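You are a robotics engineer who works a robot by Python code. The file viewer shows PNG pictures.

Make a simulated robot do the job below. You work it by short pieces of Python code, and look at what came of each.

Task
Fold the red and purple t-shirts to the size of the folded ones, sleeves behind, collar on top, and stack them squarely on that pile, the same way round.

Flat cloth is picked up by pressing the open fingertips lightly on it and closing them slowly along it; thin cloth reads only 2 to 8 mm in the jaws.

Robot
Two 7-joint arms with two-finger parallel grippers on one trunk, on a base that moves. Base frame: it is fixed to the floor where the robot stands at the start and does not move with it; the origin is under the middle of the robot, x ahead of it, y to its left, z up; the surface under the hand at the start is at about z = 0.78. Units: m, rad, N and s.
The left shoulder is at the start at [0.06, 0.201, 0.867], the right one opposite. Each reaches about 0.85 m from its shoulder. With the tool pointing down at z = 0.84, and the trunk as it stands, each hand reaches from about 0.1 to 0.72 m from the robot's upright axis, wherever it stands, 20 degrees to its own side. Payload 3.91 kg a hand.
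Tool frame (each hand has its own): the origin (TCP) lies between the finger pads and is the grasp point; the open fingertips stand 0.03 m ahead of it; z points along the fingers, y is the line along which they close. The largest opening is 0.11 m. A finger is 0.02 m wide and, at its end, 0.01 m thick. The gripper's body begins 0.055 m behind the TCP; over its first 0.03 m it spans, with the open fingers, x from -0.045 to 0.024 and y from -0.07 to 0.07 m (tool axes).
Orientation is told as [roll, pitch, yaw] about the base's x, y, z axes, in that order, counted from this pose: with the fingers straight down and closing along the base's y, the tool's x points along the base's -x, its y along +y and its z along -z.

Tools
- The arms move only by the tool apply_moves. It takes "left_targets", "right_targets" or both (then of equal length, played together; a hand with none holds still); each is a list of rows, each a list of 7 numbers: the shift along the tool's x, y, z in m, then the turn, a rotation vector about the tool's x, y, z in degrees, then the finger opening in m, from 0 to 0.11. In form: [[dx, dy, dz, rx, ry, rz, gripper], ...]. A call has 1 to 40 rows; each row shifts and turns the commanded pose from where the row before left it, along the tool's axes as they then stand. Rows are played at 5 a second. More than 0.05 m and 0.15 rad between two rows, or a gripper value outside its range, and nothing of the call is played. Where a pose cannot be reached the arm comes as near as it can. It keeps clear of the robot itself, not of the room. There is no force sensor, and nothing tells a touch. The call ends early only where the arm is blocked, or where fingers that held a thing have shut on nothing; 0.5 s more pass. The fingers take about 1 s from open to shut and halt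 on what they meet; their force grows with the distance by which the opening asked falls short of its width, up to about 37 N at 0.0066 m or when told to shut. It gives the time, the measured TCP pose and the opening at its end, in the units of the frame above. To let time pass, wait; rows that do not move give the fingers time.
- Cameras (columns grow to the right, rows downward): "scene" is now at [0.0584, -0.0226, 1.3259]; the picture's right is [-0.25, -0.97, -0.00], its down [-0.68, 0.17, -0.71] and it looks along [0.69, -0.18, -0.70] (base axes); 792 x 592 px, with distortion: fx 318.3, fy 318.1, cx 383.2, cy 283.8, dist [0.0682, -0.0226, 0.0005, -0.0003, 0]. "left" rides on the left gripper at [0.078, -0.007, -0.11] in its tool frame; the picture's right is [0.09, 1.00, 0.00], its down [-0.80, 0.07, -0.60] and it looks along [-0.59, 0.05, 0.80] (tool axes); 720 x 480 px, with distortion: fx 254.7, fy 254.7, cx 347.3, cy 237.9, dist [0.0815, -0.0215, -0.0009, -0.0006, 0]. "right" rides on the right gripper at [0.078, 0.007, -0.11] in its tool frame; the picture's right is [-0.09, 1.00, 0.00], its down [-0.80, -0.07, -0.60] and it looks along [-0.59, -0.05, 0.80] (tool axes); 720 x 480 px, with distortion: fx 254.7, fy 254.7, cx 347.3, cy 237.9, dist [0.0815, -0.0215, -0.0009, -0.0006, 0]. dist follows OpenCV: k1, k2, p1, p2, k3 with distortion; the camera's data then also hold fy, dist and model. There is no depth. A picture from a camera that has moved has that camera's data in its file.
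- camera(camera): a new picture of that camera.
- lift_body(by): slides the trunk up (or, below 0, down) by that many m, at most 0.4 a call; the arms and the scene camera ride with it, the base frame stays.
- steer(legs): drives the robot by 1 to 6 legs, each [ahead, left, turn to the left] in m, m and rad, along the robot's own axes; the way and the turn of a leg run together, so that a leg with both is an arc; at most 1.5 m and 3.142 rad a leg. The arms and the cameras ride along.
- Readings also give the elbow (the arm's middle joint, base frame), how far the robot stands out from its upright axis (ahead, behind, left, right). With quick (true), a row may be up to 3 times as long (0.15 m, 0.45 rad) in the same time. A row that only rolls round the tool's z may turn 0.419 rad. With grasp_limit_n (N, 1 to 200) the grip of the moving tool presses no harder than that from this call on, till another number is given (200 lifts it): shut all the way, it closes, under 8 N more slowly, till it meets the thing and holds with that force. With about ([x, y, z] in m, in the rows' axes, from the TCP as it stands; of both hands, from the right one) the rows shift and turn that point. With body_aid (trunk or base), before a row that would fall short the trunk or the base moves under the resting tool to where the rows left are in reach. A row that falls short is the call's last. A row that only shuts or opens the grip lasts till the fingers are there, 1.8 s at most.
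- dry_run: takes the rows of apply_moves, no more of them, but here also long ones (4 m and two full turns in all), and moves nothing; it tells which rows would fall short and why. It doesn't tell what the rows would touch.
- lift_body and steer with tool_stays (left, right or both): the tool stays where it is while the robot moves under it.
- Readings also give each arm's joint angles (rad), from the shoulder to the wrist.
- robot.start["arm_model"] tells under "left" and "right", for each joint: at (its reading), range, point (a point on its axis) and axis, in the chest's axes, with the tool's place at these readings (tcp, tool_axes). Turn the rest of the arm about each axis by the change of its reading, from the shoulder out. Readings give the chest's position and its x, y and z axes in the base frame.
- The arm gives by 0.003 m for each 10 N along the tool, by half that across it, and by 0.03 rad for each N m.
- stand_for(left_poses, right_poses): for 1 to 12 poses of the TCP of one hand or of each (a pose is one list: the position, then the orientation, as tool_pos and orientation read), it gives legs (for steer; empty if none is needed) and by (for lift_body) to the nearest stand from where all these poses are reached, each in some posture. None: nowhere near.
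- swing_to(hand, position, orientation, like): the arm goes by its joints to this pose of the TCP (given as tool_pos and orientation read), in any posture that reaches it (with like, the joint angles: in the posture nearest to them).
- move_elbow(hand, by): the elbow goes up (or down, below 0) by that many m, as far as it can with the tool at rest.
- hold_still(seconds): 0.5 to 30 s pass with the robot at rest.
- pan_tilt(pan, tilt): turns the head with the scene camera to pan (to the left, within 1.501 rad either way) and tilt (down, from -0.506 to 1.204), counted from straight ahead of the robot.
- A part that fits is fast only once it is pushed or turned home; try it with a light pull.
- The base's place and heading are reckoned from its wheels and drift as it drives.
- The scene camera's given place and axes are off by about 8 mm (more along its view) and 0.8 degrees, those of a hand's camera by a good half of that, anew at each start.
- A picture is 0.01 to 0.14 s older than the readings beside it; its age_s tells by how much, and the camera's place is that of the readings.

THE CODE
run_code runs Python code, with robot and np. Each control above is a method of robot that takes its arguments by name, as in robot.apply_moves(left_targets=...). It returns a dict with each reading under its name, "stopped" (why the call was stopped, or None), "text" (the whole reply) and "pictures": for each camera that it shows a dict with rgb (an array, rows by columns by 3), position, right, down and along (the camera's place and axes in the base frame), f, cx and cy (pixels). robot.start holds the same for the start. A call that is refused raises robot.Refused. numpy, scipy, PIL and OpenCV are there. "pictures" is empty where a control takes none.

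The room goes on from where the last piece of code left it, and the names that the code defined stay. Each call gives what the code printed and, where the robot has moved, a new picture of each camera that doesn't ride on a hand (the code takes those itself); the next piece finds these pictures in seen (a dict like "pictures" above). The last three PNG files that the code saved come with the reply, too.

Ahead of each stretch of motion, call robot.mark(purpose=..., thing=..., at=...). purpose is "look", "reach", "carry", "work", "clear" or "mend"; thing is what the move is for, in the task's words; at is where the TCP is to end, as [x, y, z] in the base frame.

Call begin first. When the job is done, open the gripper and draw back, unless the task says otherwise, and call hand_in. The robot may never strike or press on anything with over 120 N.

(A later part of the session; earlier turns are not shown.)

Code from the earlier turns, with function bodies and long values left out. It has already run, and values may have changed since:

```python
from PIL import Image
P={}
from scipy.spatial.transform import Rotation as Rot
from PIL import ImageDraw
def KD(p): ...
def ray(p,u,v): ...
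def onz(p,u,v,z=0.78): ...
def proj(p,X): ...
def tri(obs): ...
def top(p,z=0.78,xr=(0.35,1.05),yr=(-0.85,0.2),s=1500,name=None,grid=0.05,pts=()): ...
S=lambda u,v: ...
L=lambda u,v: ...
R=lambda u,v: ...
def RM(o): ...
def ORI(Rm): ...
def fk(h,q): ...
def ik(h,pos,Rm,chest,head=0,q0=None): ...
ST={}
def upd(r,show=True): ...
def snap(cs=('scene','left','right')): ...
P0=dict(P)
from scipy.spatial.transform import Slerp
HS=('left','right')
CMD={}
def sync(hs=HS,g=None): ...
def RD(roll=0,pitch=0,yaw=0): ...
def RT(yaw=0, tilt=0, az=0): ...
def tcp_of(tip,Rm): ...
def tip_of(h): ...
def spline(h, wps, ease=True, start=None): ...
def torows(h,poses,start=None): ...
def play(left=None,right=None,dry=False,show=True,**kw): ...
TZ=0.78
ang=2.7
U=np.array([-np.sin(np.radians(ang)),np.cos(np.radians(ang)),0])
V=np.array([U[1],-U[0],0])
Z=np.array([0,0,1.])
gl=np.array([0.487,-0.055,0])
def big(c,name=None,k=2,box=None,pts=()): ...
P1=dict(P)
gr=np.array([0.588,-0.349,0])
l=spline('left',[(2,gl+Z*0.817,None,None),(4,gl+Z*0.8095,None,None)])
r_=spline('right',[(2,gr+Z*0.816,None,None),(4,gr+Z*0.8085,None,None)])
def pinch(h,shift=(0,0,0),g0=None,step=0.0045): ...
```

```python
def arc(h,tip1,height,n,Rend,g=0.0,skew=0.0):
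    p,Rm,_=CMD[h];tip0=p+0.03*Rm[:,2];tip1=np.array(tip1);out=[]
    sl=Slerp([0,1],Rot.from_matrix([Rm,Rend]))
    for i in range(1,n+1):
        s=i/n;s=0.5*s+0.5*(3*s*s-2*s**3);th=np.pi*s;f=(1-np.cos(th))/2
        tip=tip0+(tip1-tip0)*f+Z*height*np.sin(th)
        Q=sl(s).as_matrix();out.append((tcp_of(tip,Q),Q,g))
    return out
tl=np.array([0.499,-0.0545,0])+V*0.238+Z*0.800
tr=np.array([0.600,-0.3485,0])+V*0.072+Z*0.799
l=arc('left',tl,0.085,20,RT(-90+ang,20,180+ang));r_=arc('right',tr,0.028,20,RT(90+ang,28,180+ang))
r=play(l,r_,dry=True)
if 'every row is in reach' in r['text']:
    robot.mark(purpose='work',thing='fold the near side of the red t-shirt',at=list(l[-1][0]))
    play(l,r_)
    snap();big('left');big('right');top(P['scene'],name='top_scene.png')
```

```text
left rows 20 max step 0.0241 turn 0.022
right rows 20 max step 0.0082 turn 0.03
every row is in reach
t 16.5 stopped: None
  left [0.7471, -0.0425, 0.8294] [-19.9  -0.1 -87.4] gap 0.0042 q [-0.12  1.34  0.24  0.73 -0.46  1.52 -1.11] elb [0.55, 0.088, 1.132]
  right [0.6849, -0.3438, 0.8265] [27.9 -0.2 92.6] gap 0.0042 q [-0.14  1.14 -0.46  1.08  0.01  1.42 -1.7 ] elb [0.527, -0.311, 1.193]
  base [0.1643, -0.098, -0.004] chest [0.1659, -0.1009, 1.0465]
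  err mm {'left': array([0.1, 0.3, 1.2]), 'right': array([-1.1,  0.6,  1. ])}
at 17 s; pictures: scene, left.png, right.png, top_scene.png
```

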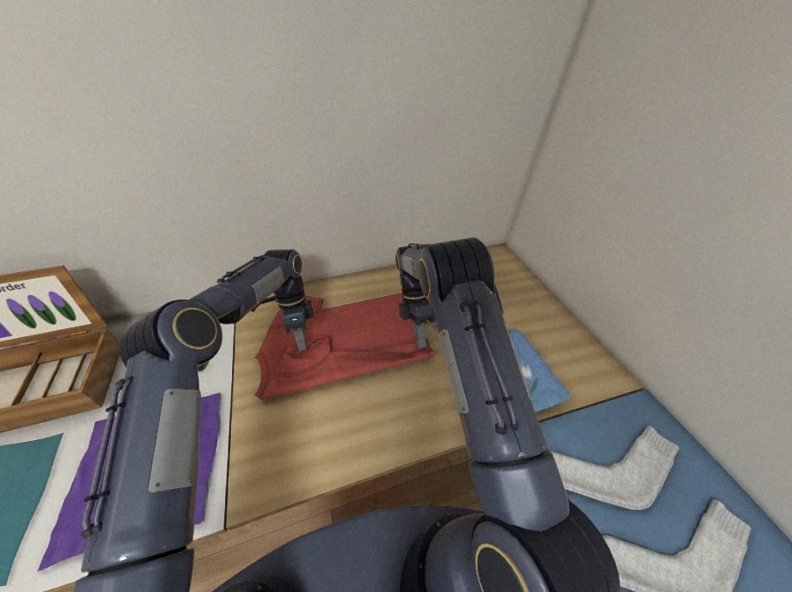

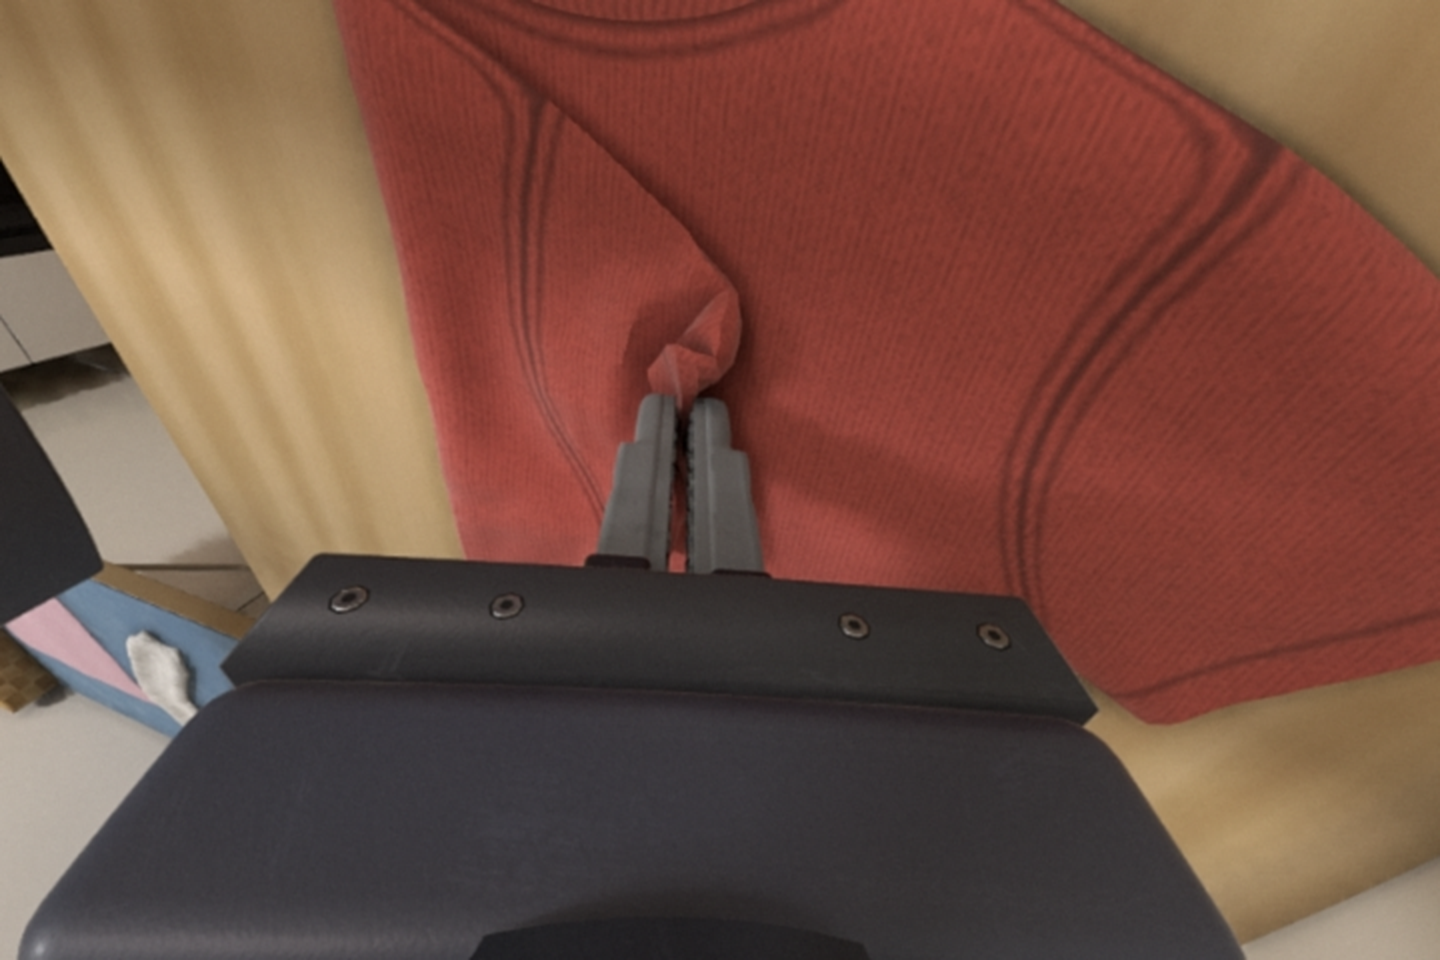

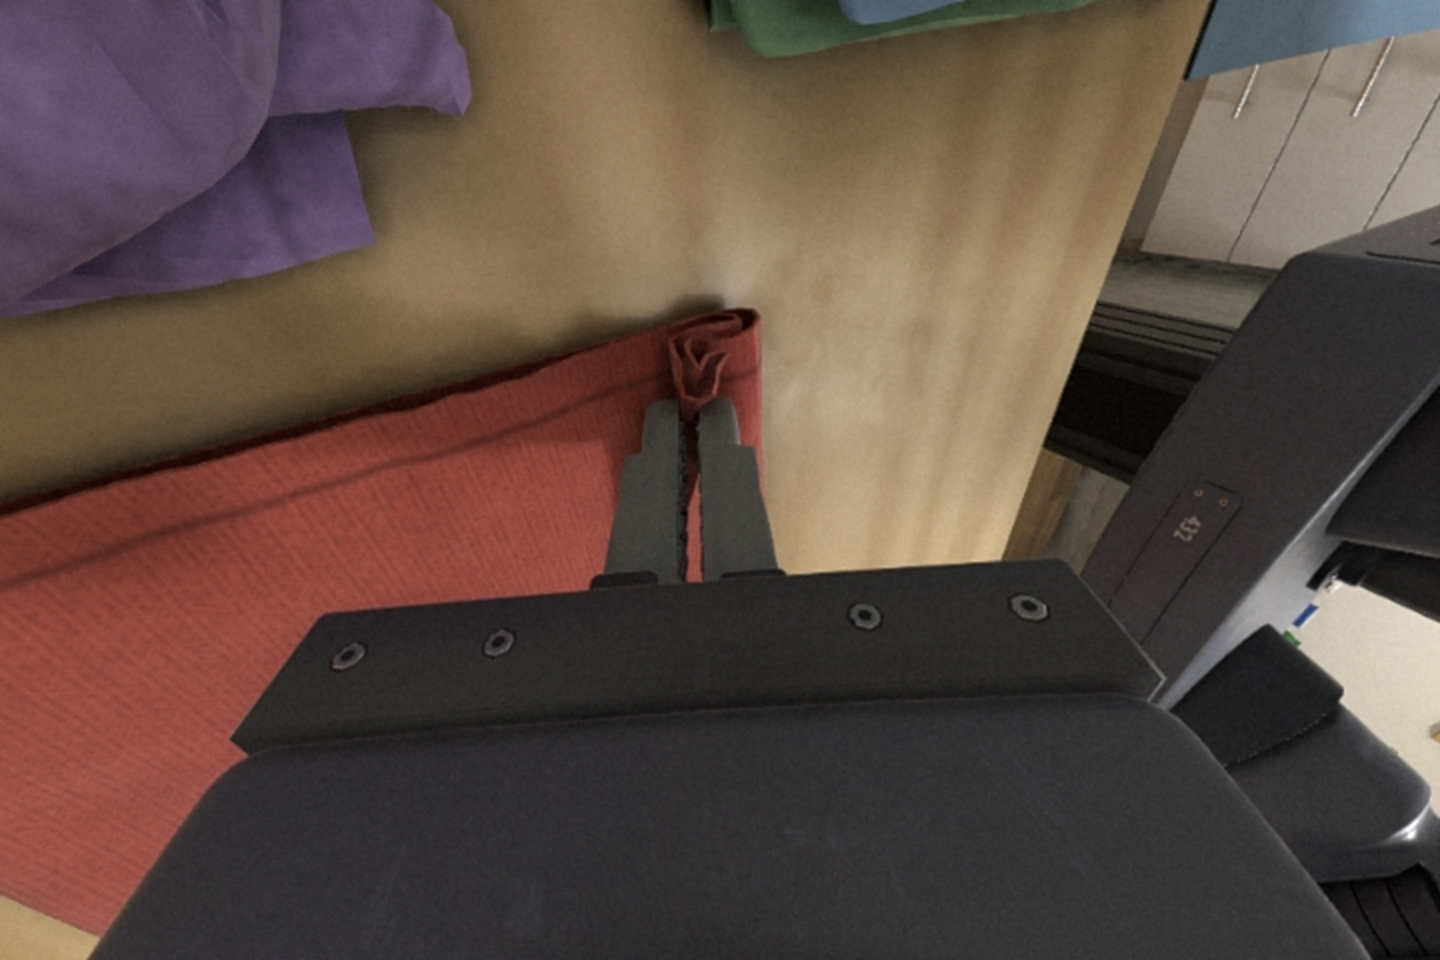

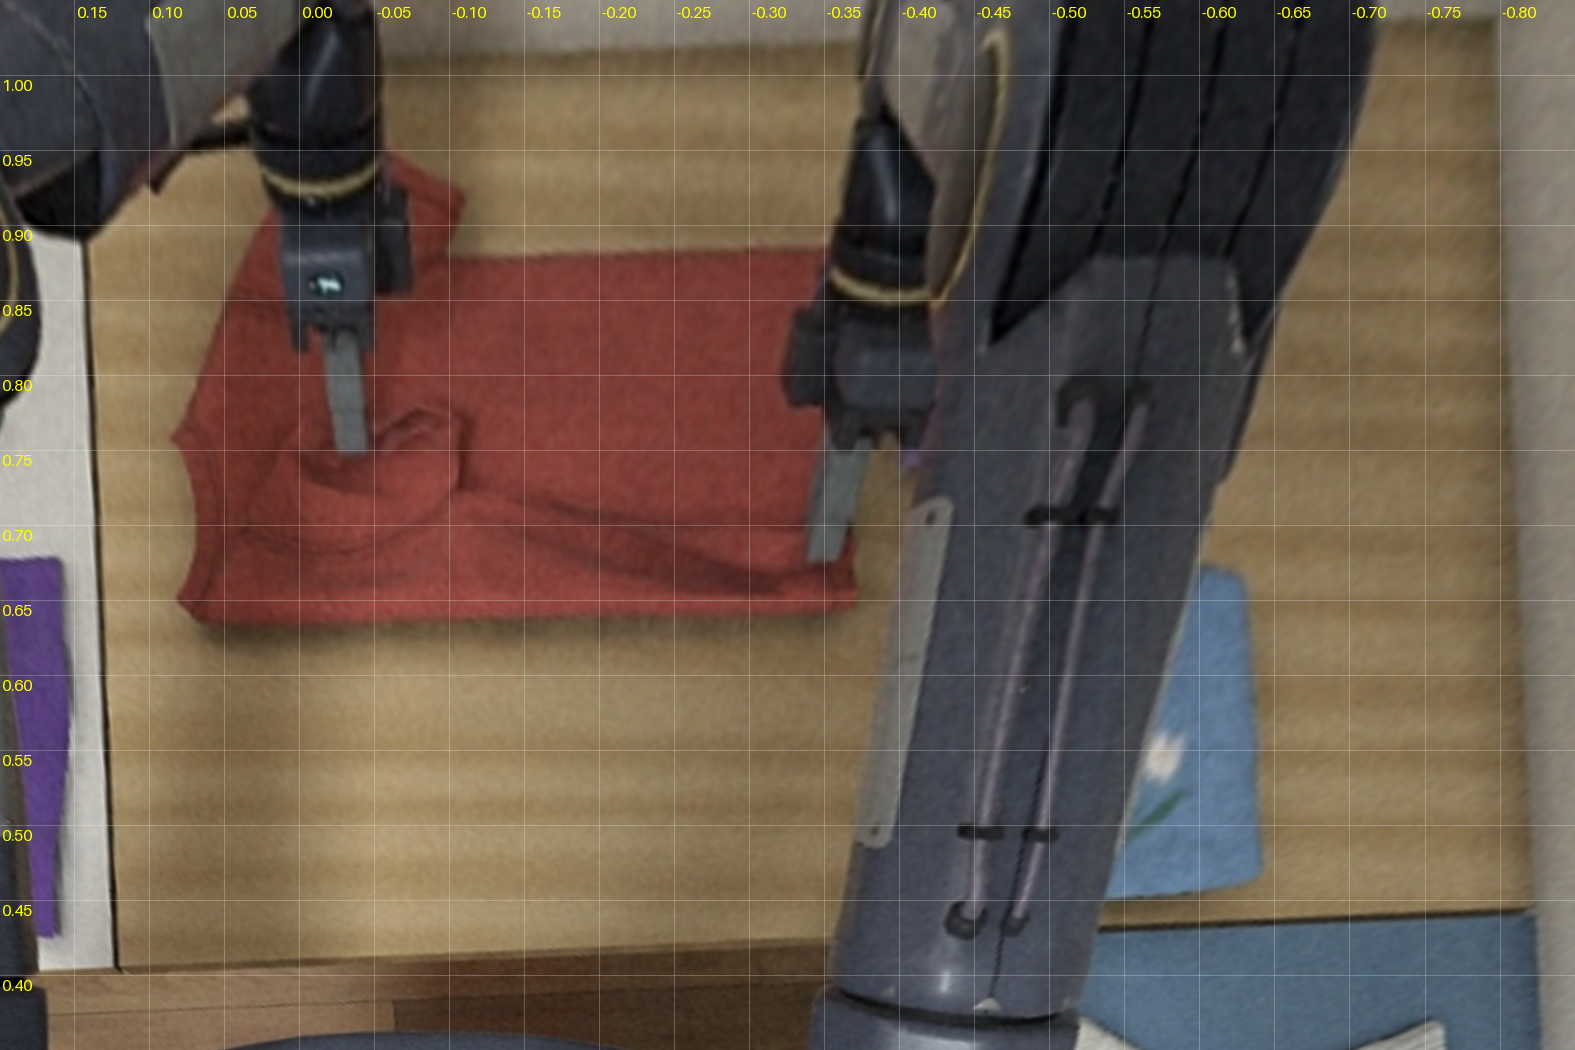

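```python
print(list(P0),list(P1))
import os
print(os.listdir('.'))
def tops(lst,name,**kw):
    ims=[top(p,z=z,**kw) for p,z in lst]
    W=sum(i.width for i in ims);im=Image.new('RGB',(W,ims[0].height));x=0
    for i in ims: im.paste(i,(x,0));x+=i.width
    im.save(name)
tops([(P0['scene'],0.81),(P['scene'],0.81),(P0['right'],0.81)],'a.png',xr=(0.41,0.72),yr=(-0.67,-0.40),s=2400,grid=0.025)
tops([(P['left'],0.785),(P['right'],0.785)],'b.png',xr=(0.58,0.98),yr=(-0.42,0.1),s=1800,grid=0.025)
```

```text
['scene', 'left', 'right'] ['scene', 'left', 'right']
['now.json', '.link', '.new', 'a.png', '.mark', 'scene.png', '.shown', 'top_left.png', 'printed.txt', 'top_right.png', 'left.png', 'pics', 'top_scene.png', 'right.png']
at 17 s; pictures: a.png, b.png
```

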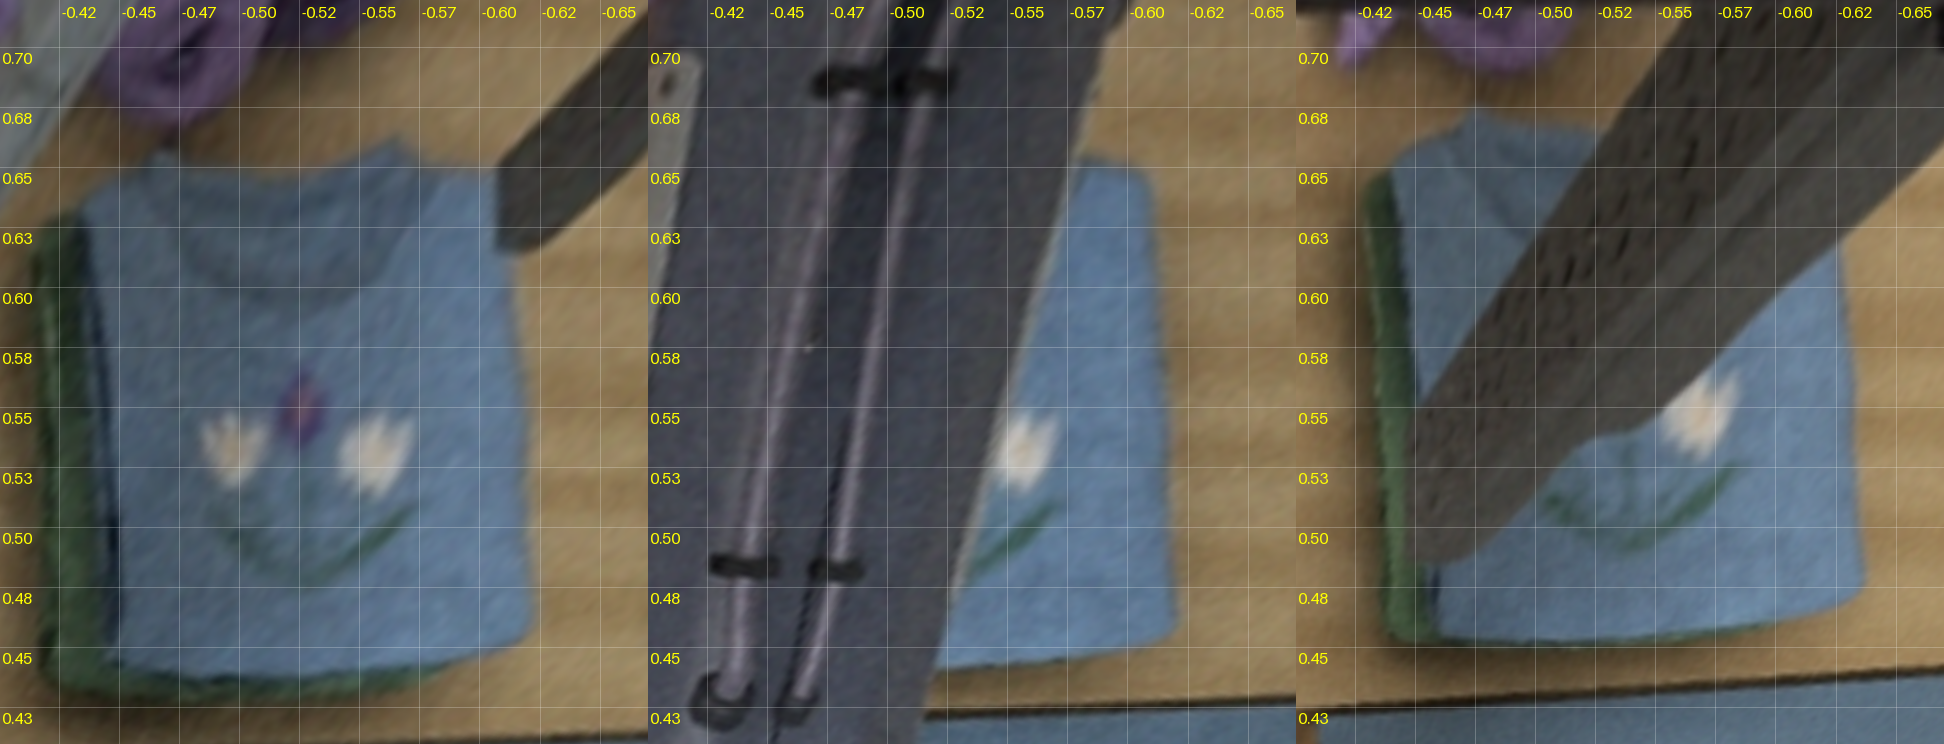

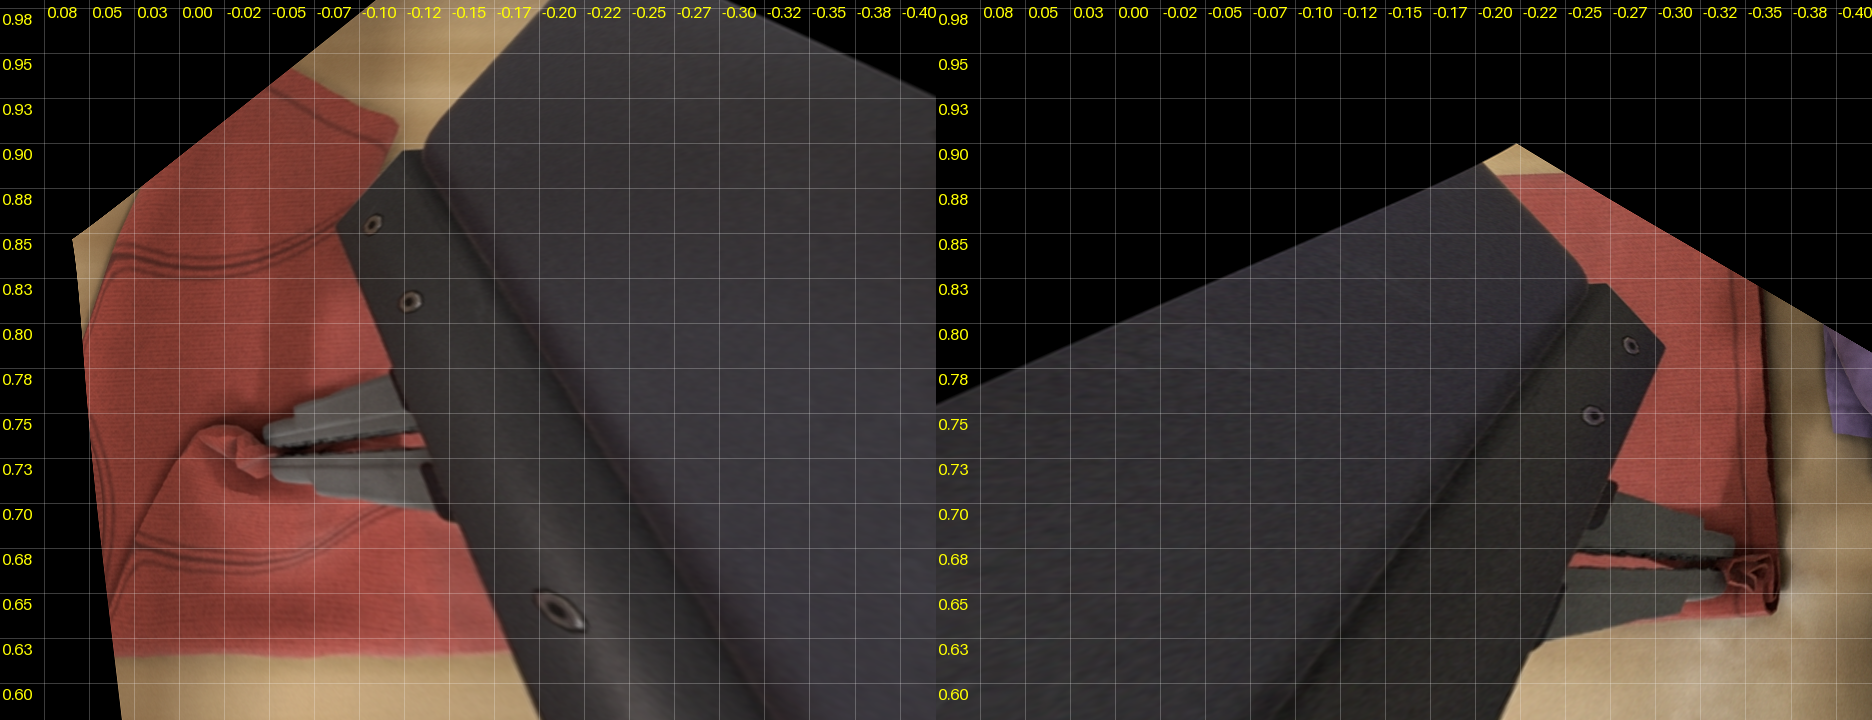

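```python
def W(k,tip,Rm,g): return (k,tcp_of(tip,Rm),Rm,g)
RL2=RT(-15,30,-15);RR2=RT(ang,18,ang)
gl=np.array([0.940,-0.052,0]);gr=np.array([0.873,-0.338,0])
l=spline('left',[W(3,tl+V*0.008+Z*0.002,RT(-90+ang,12,180+ang),0.026),W(7,tl+V*0.04+Z*0.006,RT(-90+ang,0),0.034),W(11,tl+V*0.09+Z*0.045,RT(-70,10,0),0.04),W(19,gl+Z*0.815,RL2,0.04)])
r_=spline('right',[W(3,tr+V*0.008+Z*0.002,RT(90+ang,16,180+ang),0.026),W(7,tr+V*0.036+Z*0.006,RT(90+ang,0),0.034),W(11,tr+V*0.085+Z*0.045,RT(64,6,0),0.04),W(19,gr+Z*0.815,RR2,0.04)])
r=play(l,r_,dry=True)
if 'every row is in reach' in r['text']:
    robot.mark(purpose='clear',thing='near side of the red t-shirt',at=list(l[10][0]))
    play(l[:11],r_[:11],show=False)
    robot.mark(purpose='reach',thing='red t-shirt far sleeve and hem corner',at=list(l[-1][0]))
    play(l[11:],r_[11:])
    snap();big('left',pts=[gl+Z*0.784+RL2[:,1]*s for s in(-.02,.02)]);big('right',pts=[gr+Z*0.784+RR2[:,1]*s for s in(-.02,.02)]);top(P['scene'],name='top_scene.png')
```

```text
left rows 19 max step 0.018 turn 0.129
right rows 19 max step 0.0181 turn 0.136
every row is in reach
t 22.0 stopped: None
  left [0.925, -0.0479, 0.8422] [ -0.3 -30.1 -15. ] gap 0.0384 q [-0.18  1.35 -0.02  0.68 -0.38  0.67  0.08] elb [0.547, 0.071, 1.136]
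  right [0.8628, -0.3379, 0.844] [  0.1 -18.1   2.7] gap 0.0403 q [-0.24  1.2  -0.73  0.97  0.5   0.78 -0.37] elb [0.528, -0.275, 1.187]
  base [0.1643, -0.098, -0.004] chest [0.1659, -0.1008, 1.0454]
  err mm {'left': array([-0.5,  0.2,  1.2]), 'right': array([-0.9,  0.5,  0.5])}
at 22 s; pictures: scene, left.png, right.png, top_scene.png
```

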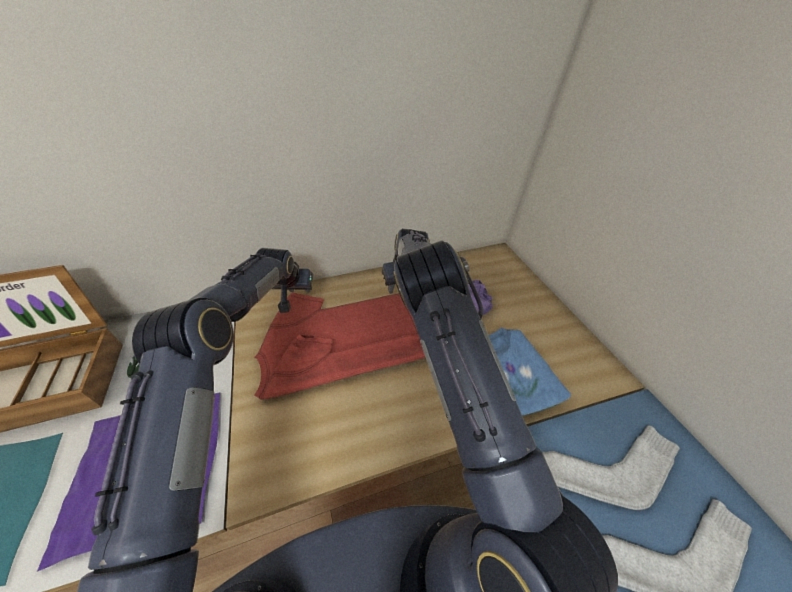

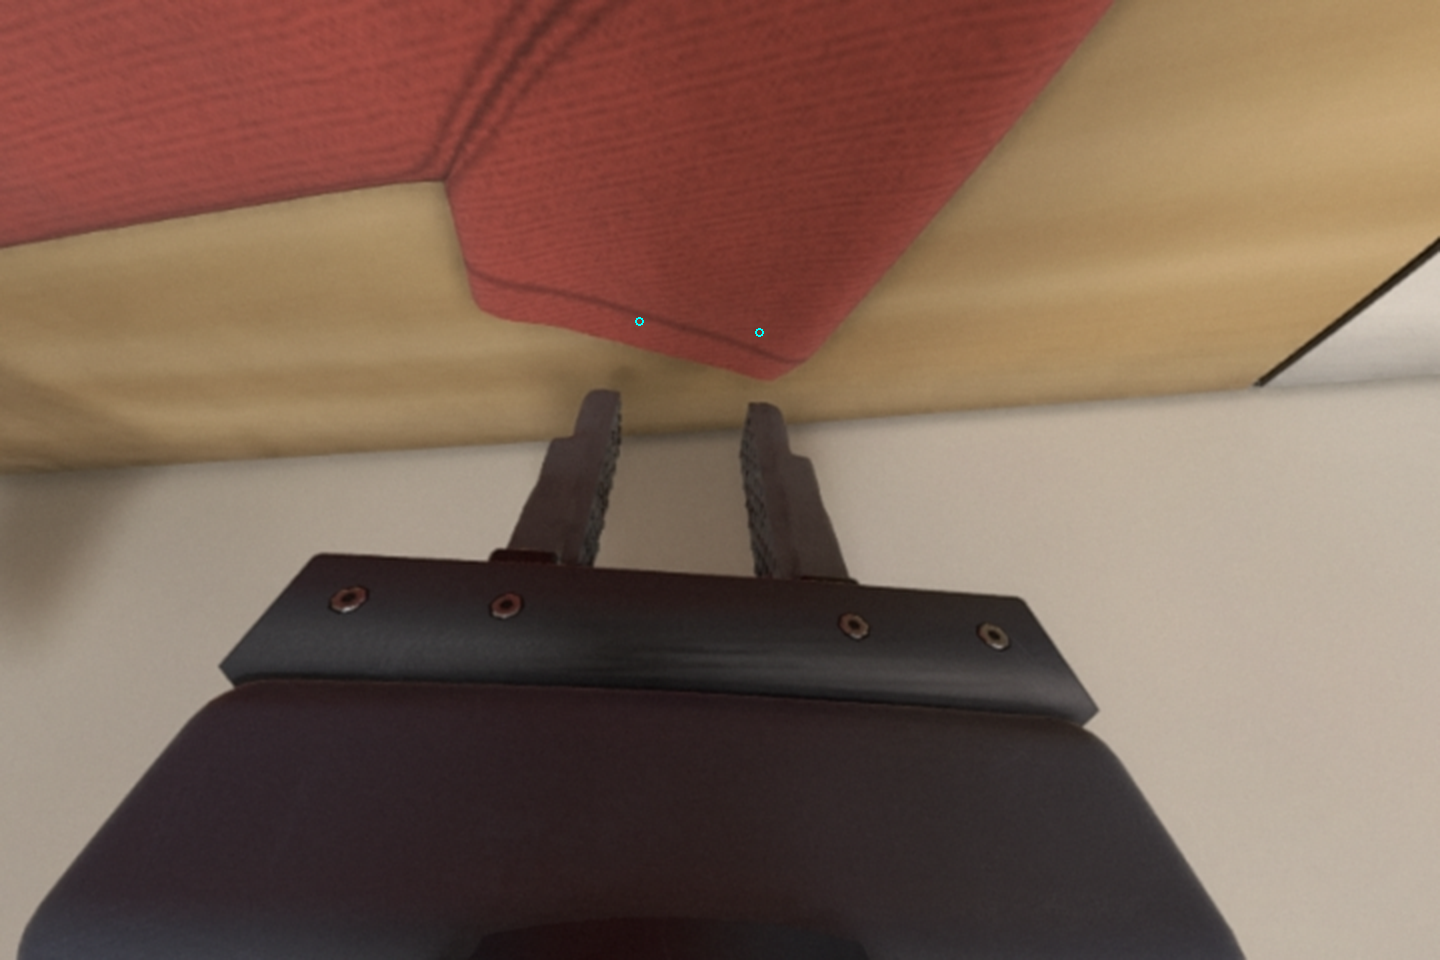

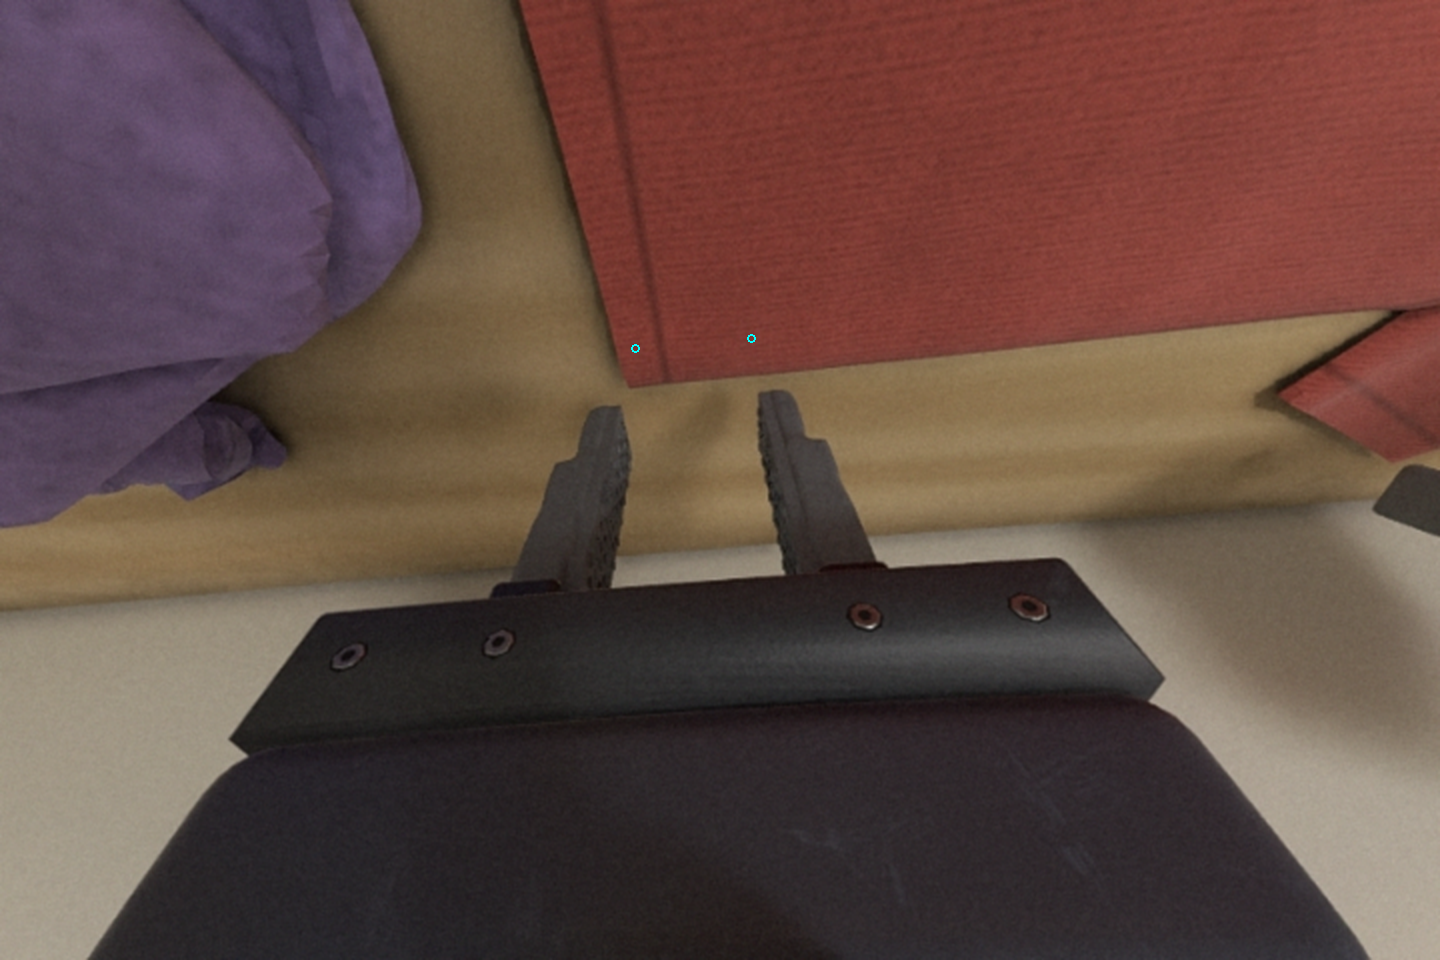

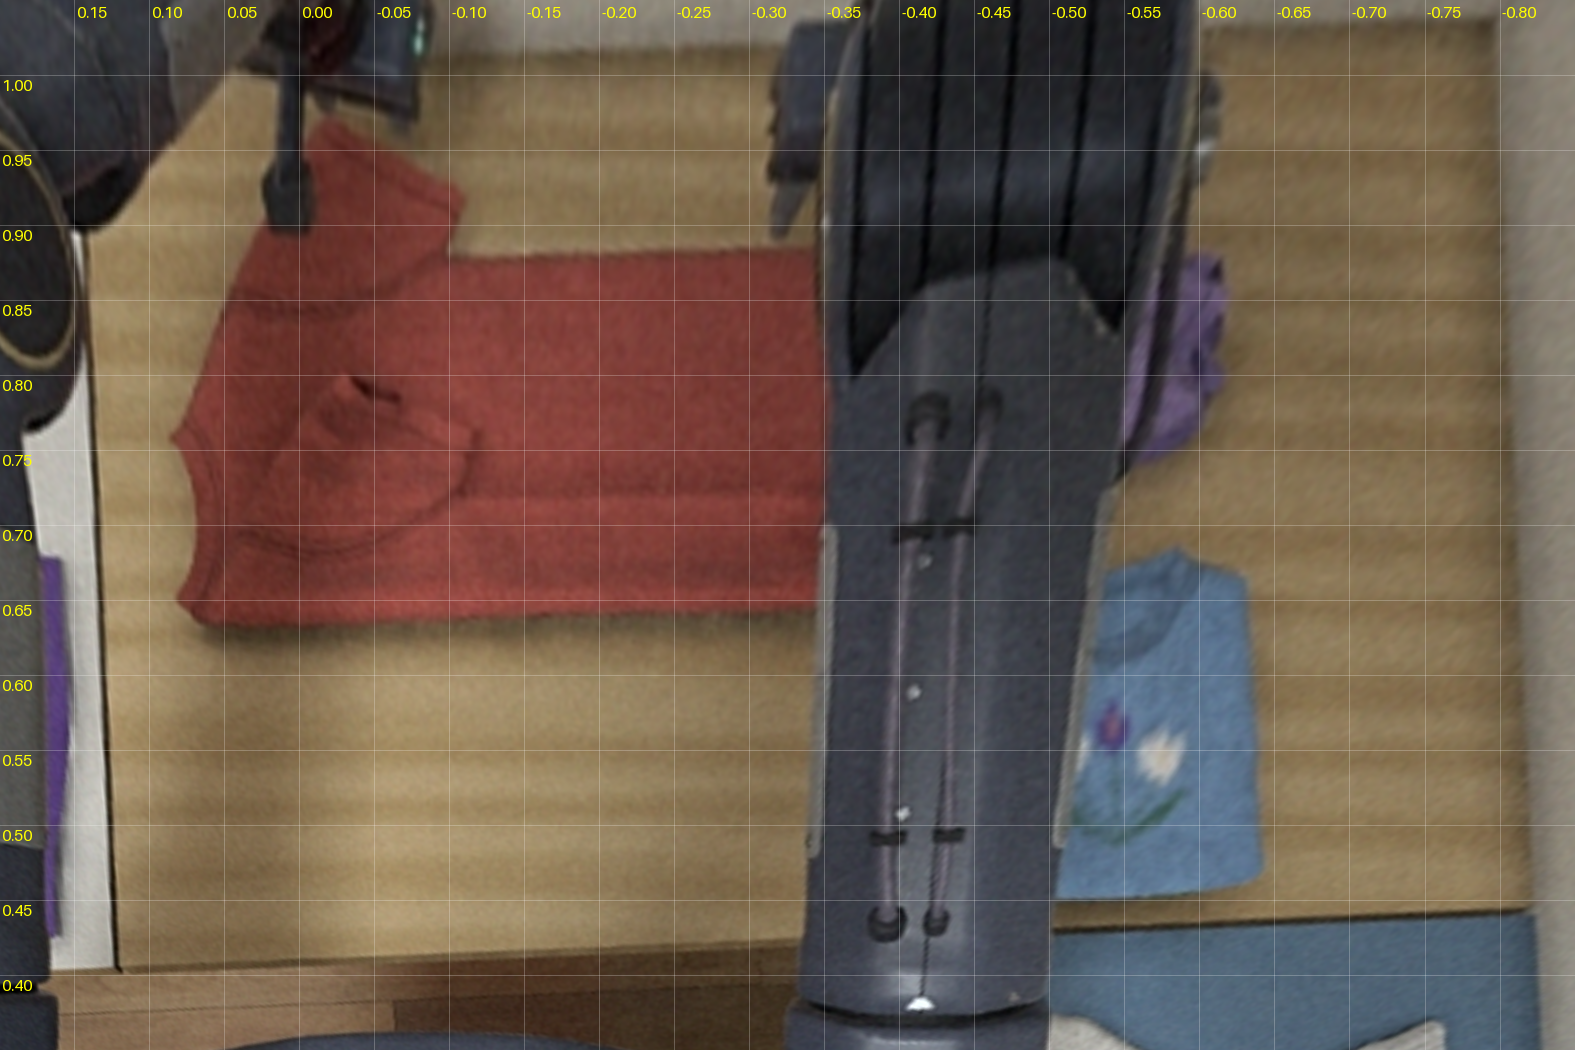

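```python
gl=np.array([0.945,-0.053,0]);gr=np.array([0.878,-0.337,0])
l=spline('left',[W(2,gl+Z*0.793,RL2,0.04),W(4,gl+Z*0.783,RL2,0.04)])
r_=spline('right',[W(2,gr+Z*0.792,RR2,0.04),W(4,gr+Z*0.7815,RR2,0.04)])
play(l,r_)
ok=all(ST[h+'_tool_pos'][2]-CMD[h][0][2]>0.002 for h in HS)
if ok:
    robot.mark(purpose='work',thing='pinch the far side of the red t-shirt',at=list(CMD['left'][0]))
    play(pinch('left'),pinch('right',U*0.012))
snap();big('left',k=4,box=(220,100,470,320));big('right',k=4,box=(220,100,470,320))
```

```text
t 23.2 stopped: None
  left [0.9304, -0.0495, 0.8128] [ -0.2 -30.3 -15.1] gap 0.0384 q [-0.16  1.43 -0.02  0.61 -0.38  0.65  0.06] elb [0.553, 0.066, 1.11]
  right [0.8682, -0.3371, 0.8138] [  0.  -18.2   2.7] gap 0.0403 q [-0.2   1.26 -0.71  0.92  0.5   0.75 -0.36] elb [0.538, -0.277, 1.164]
  base [0.1643, -0.098, -0.004] chest [0.1653, -0.1007, 1.0457]
  err mm {'left': array([-0.1, -0.4,  3.8]), 'right': array([-0.5,  0.3,  3.8])}
t 25.8 stopped: None
  left [0.9303, -0.0496, 0.8129] [ -0.3 -30.5 -15. ] gap 0.0034 q [-0.16  1.43 -0.02  0.62 -0.38  0.64  0.07] elb [0.553, 0.066, 1.111]
  right [0.8679, -0.3254, 0.8138] [  0.  -18.2   2.6] gap 0.0046 q [-0.23  1.28 -0.74  0.93  0.54  0.75 -0.36] elb [0.537, -0.265, 1.164]
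  base [0.1643, -0.098, -0.004] chest [0.1653, -0.1008, 1.047]
  err mm {'left': array([-0.2, -0.5,  3.9]), 'right': array([-0.3,  0.1,  3.8])}
at 26 s; pictures: scene, left.png, right.png
```

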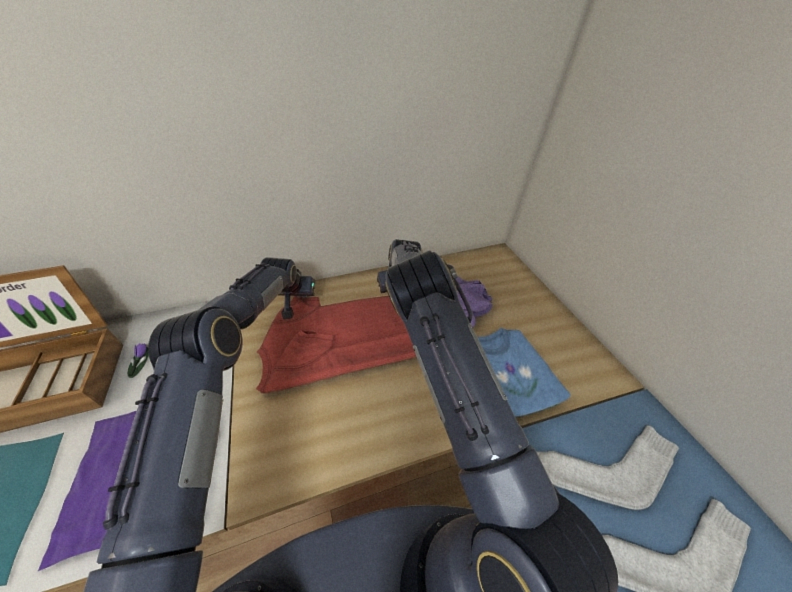

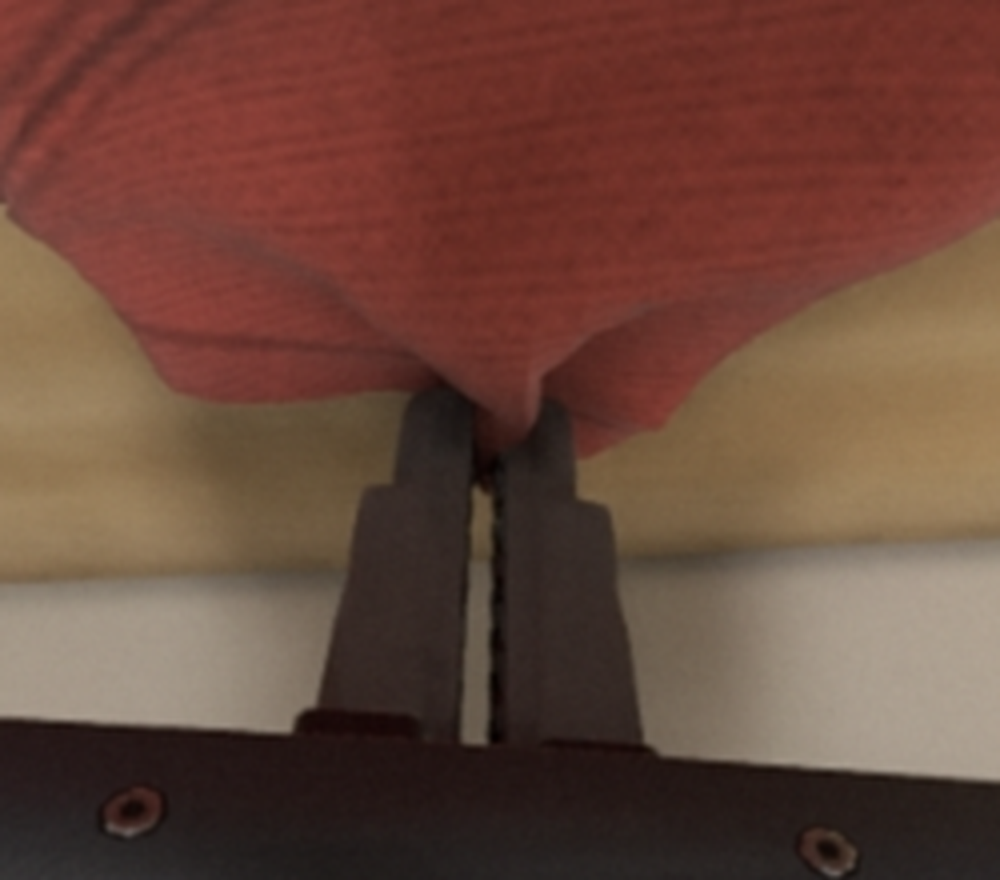

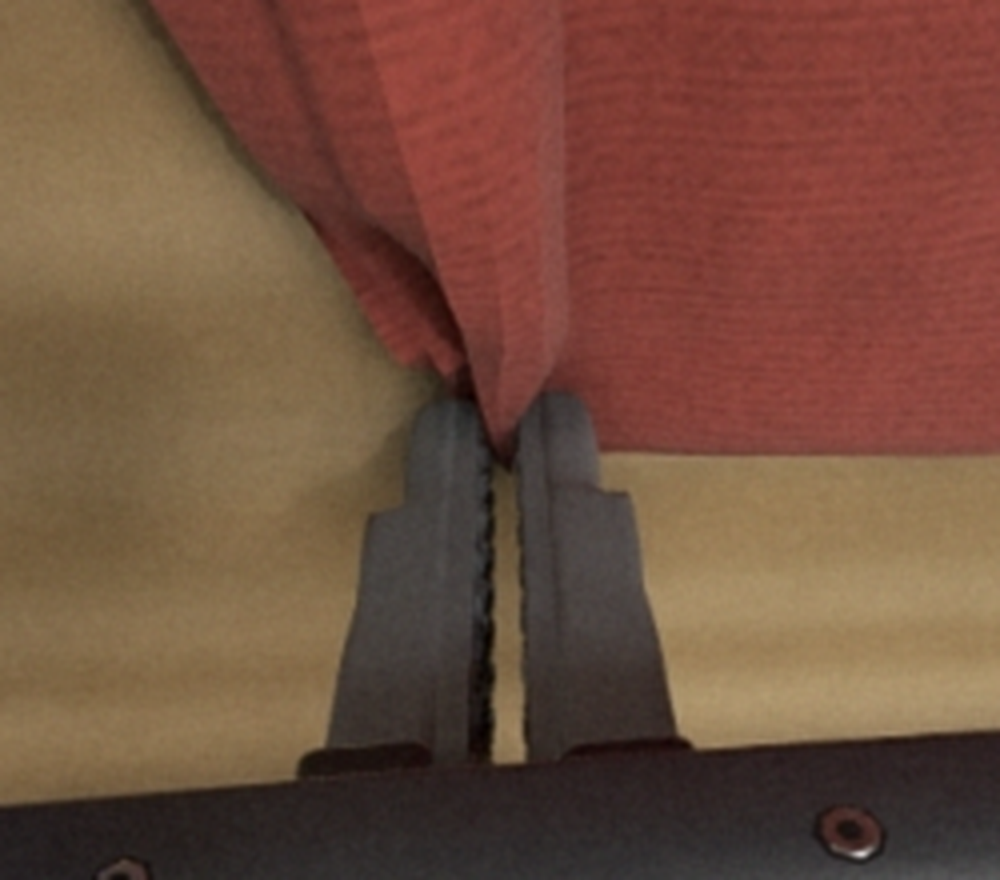

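```python
top(P['scene'],z=0.787,name='top_scene.png',xr=(0.55,1.02),yr=(-0.45,0.15),s=2400,grid=0.025,pts=[tip_of('left'),tip_of('right')]);big('left');big('right');print(tip_of('left'),tip_of('right'))
```

```text
[ 0.945  -0.0537  0.787 ] [ 0.8773 -0.325   0.7853]
at 26 s; pictures: top_scene.png, left.png, right.png
```

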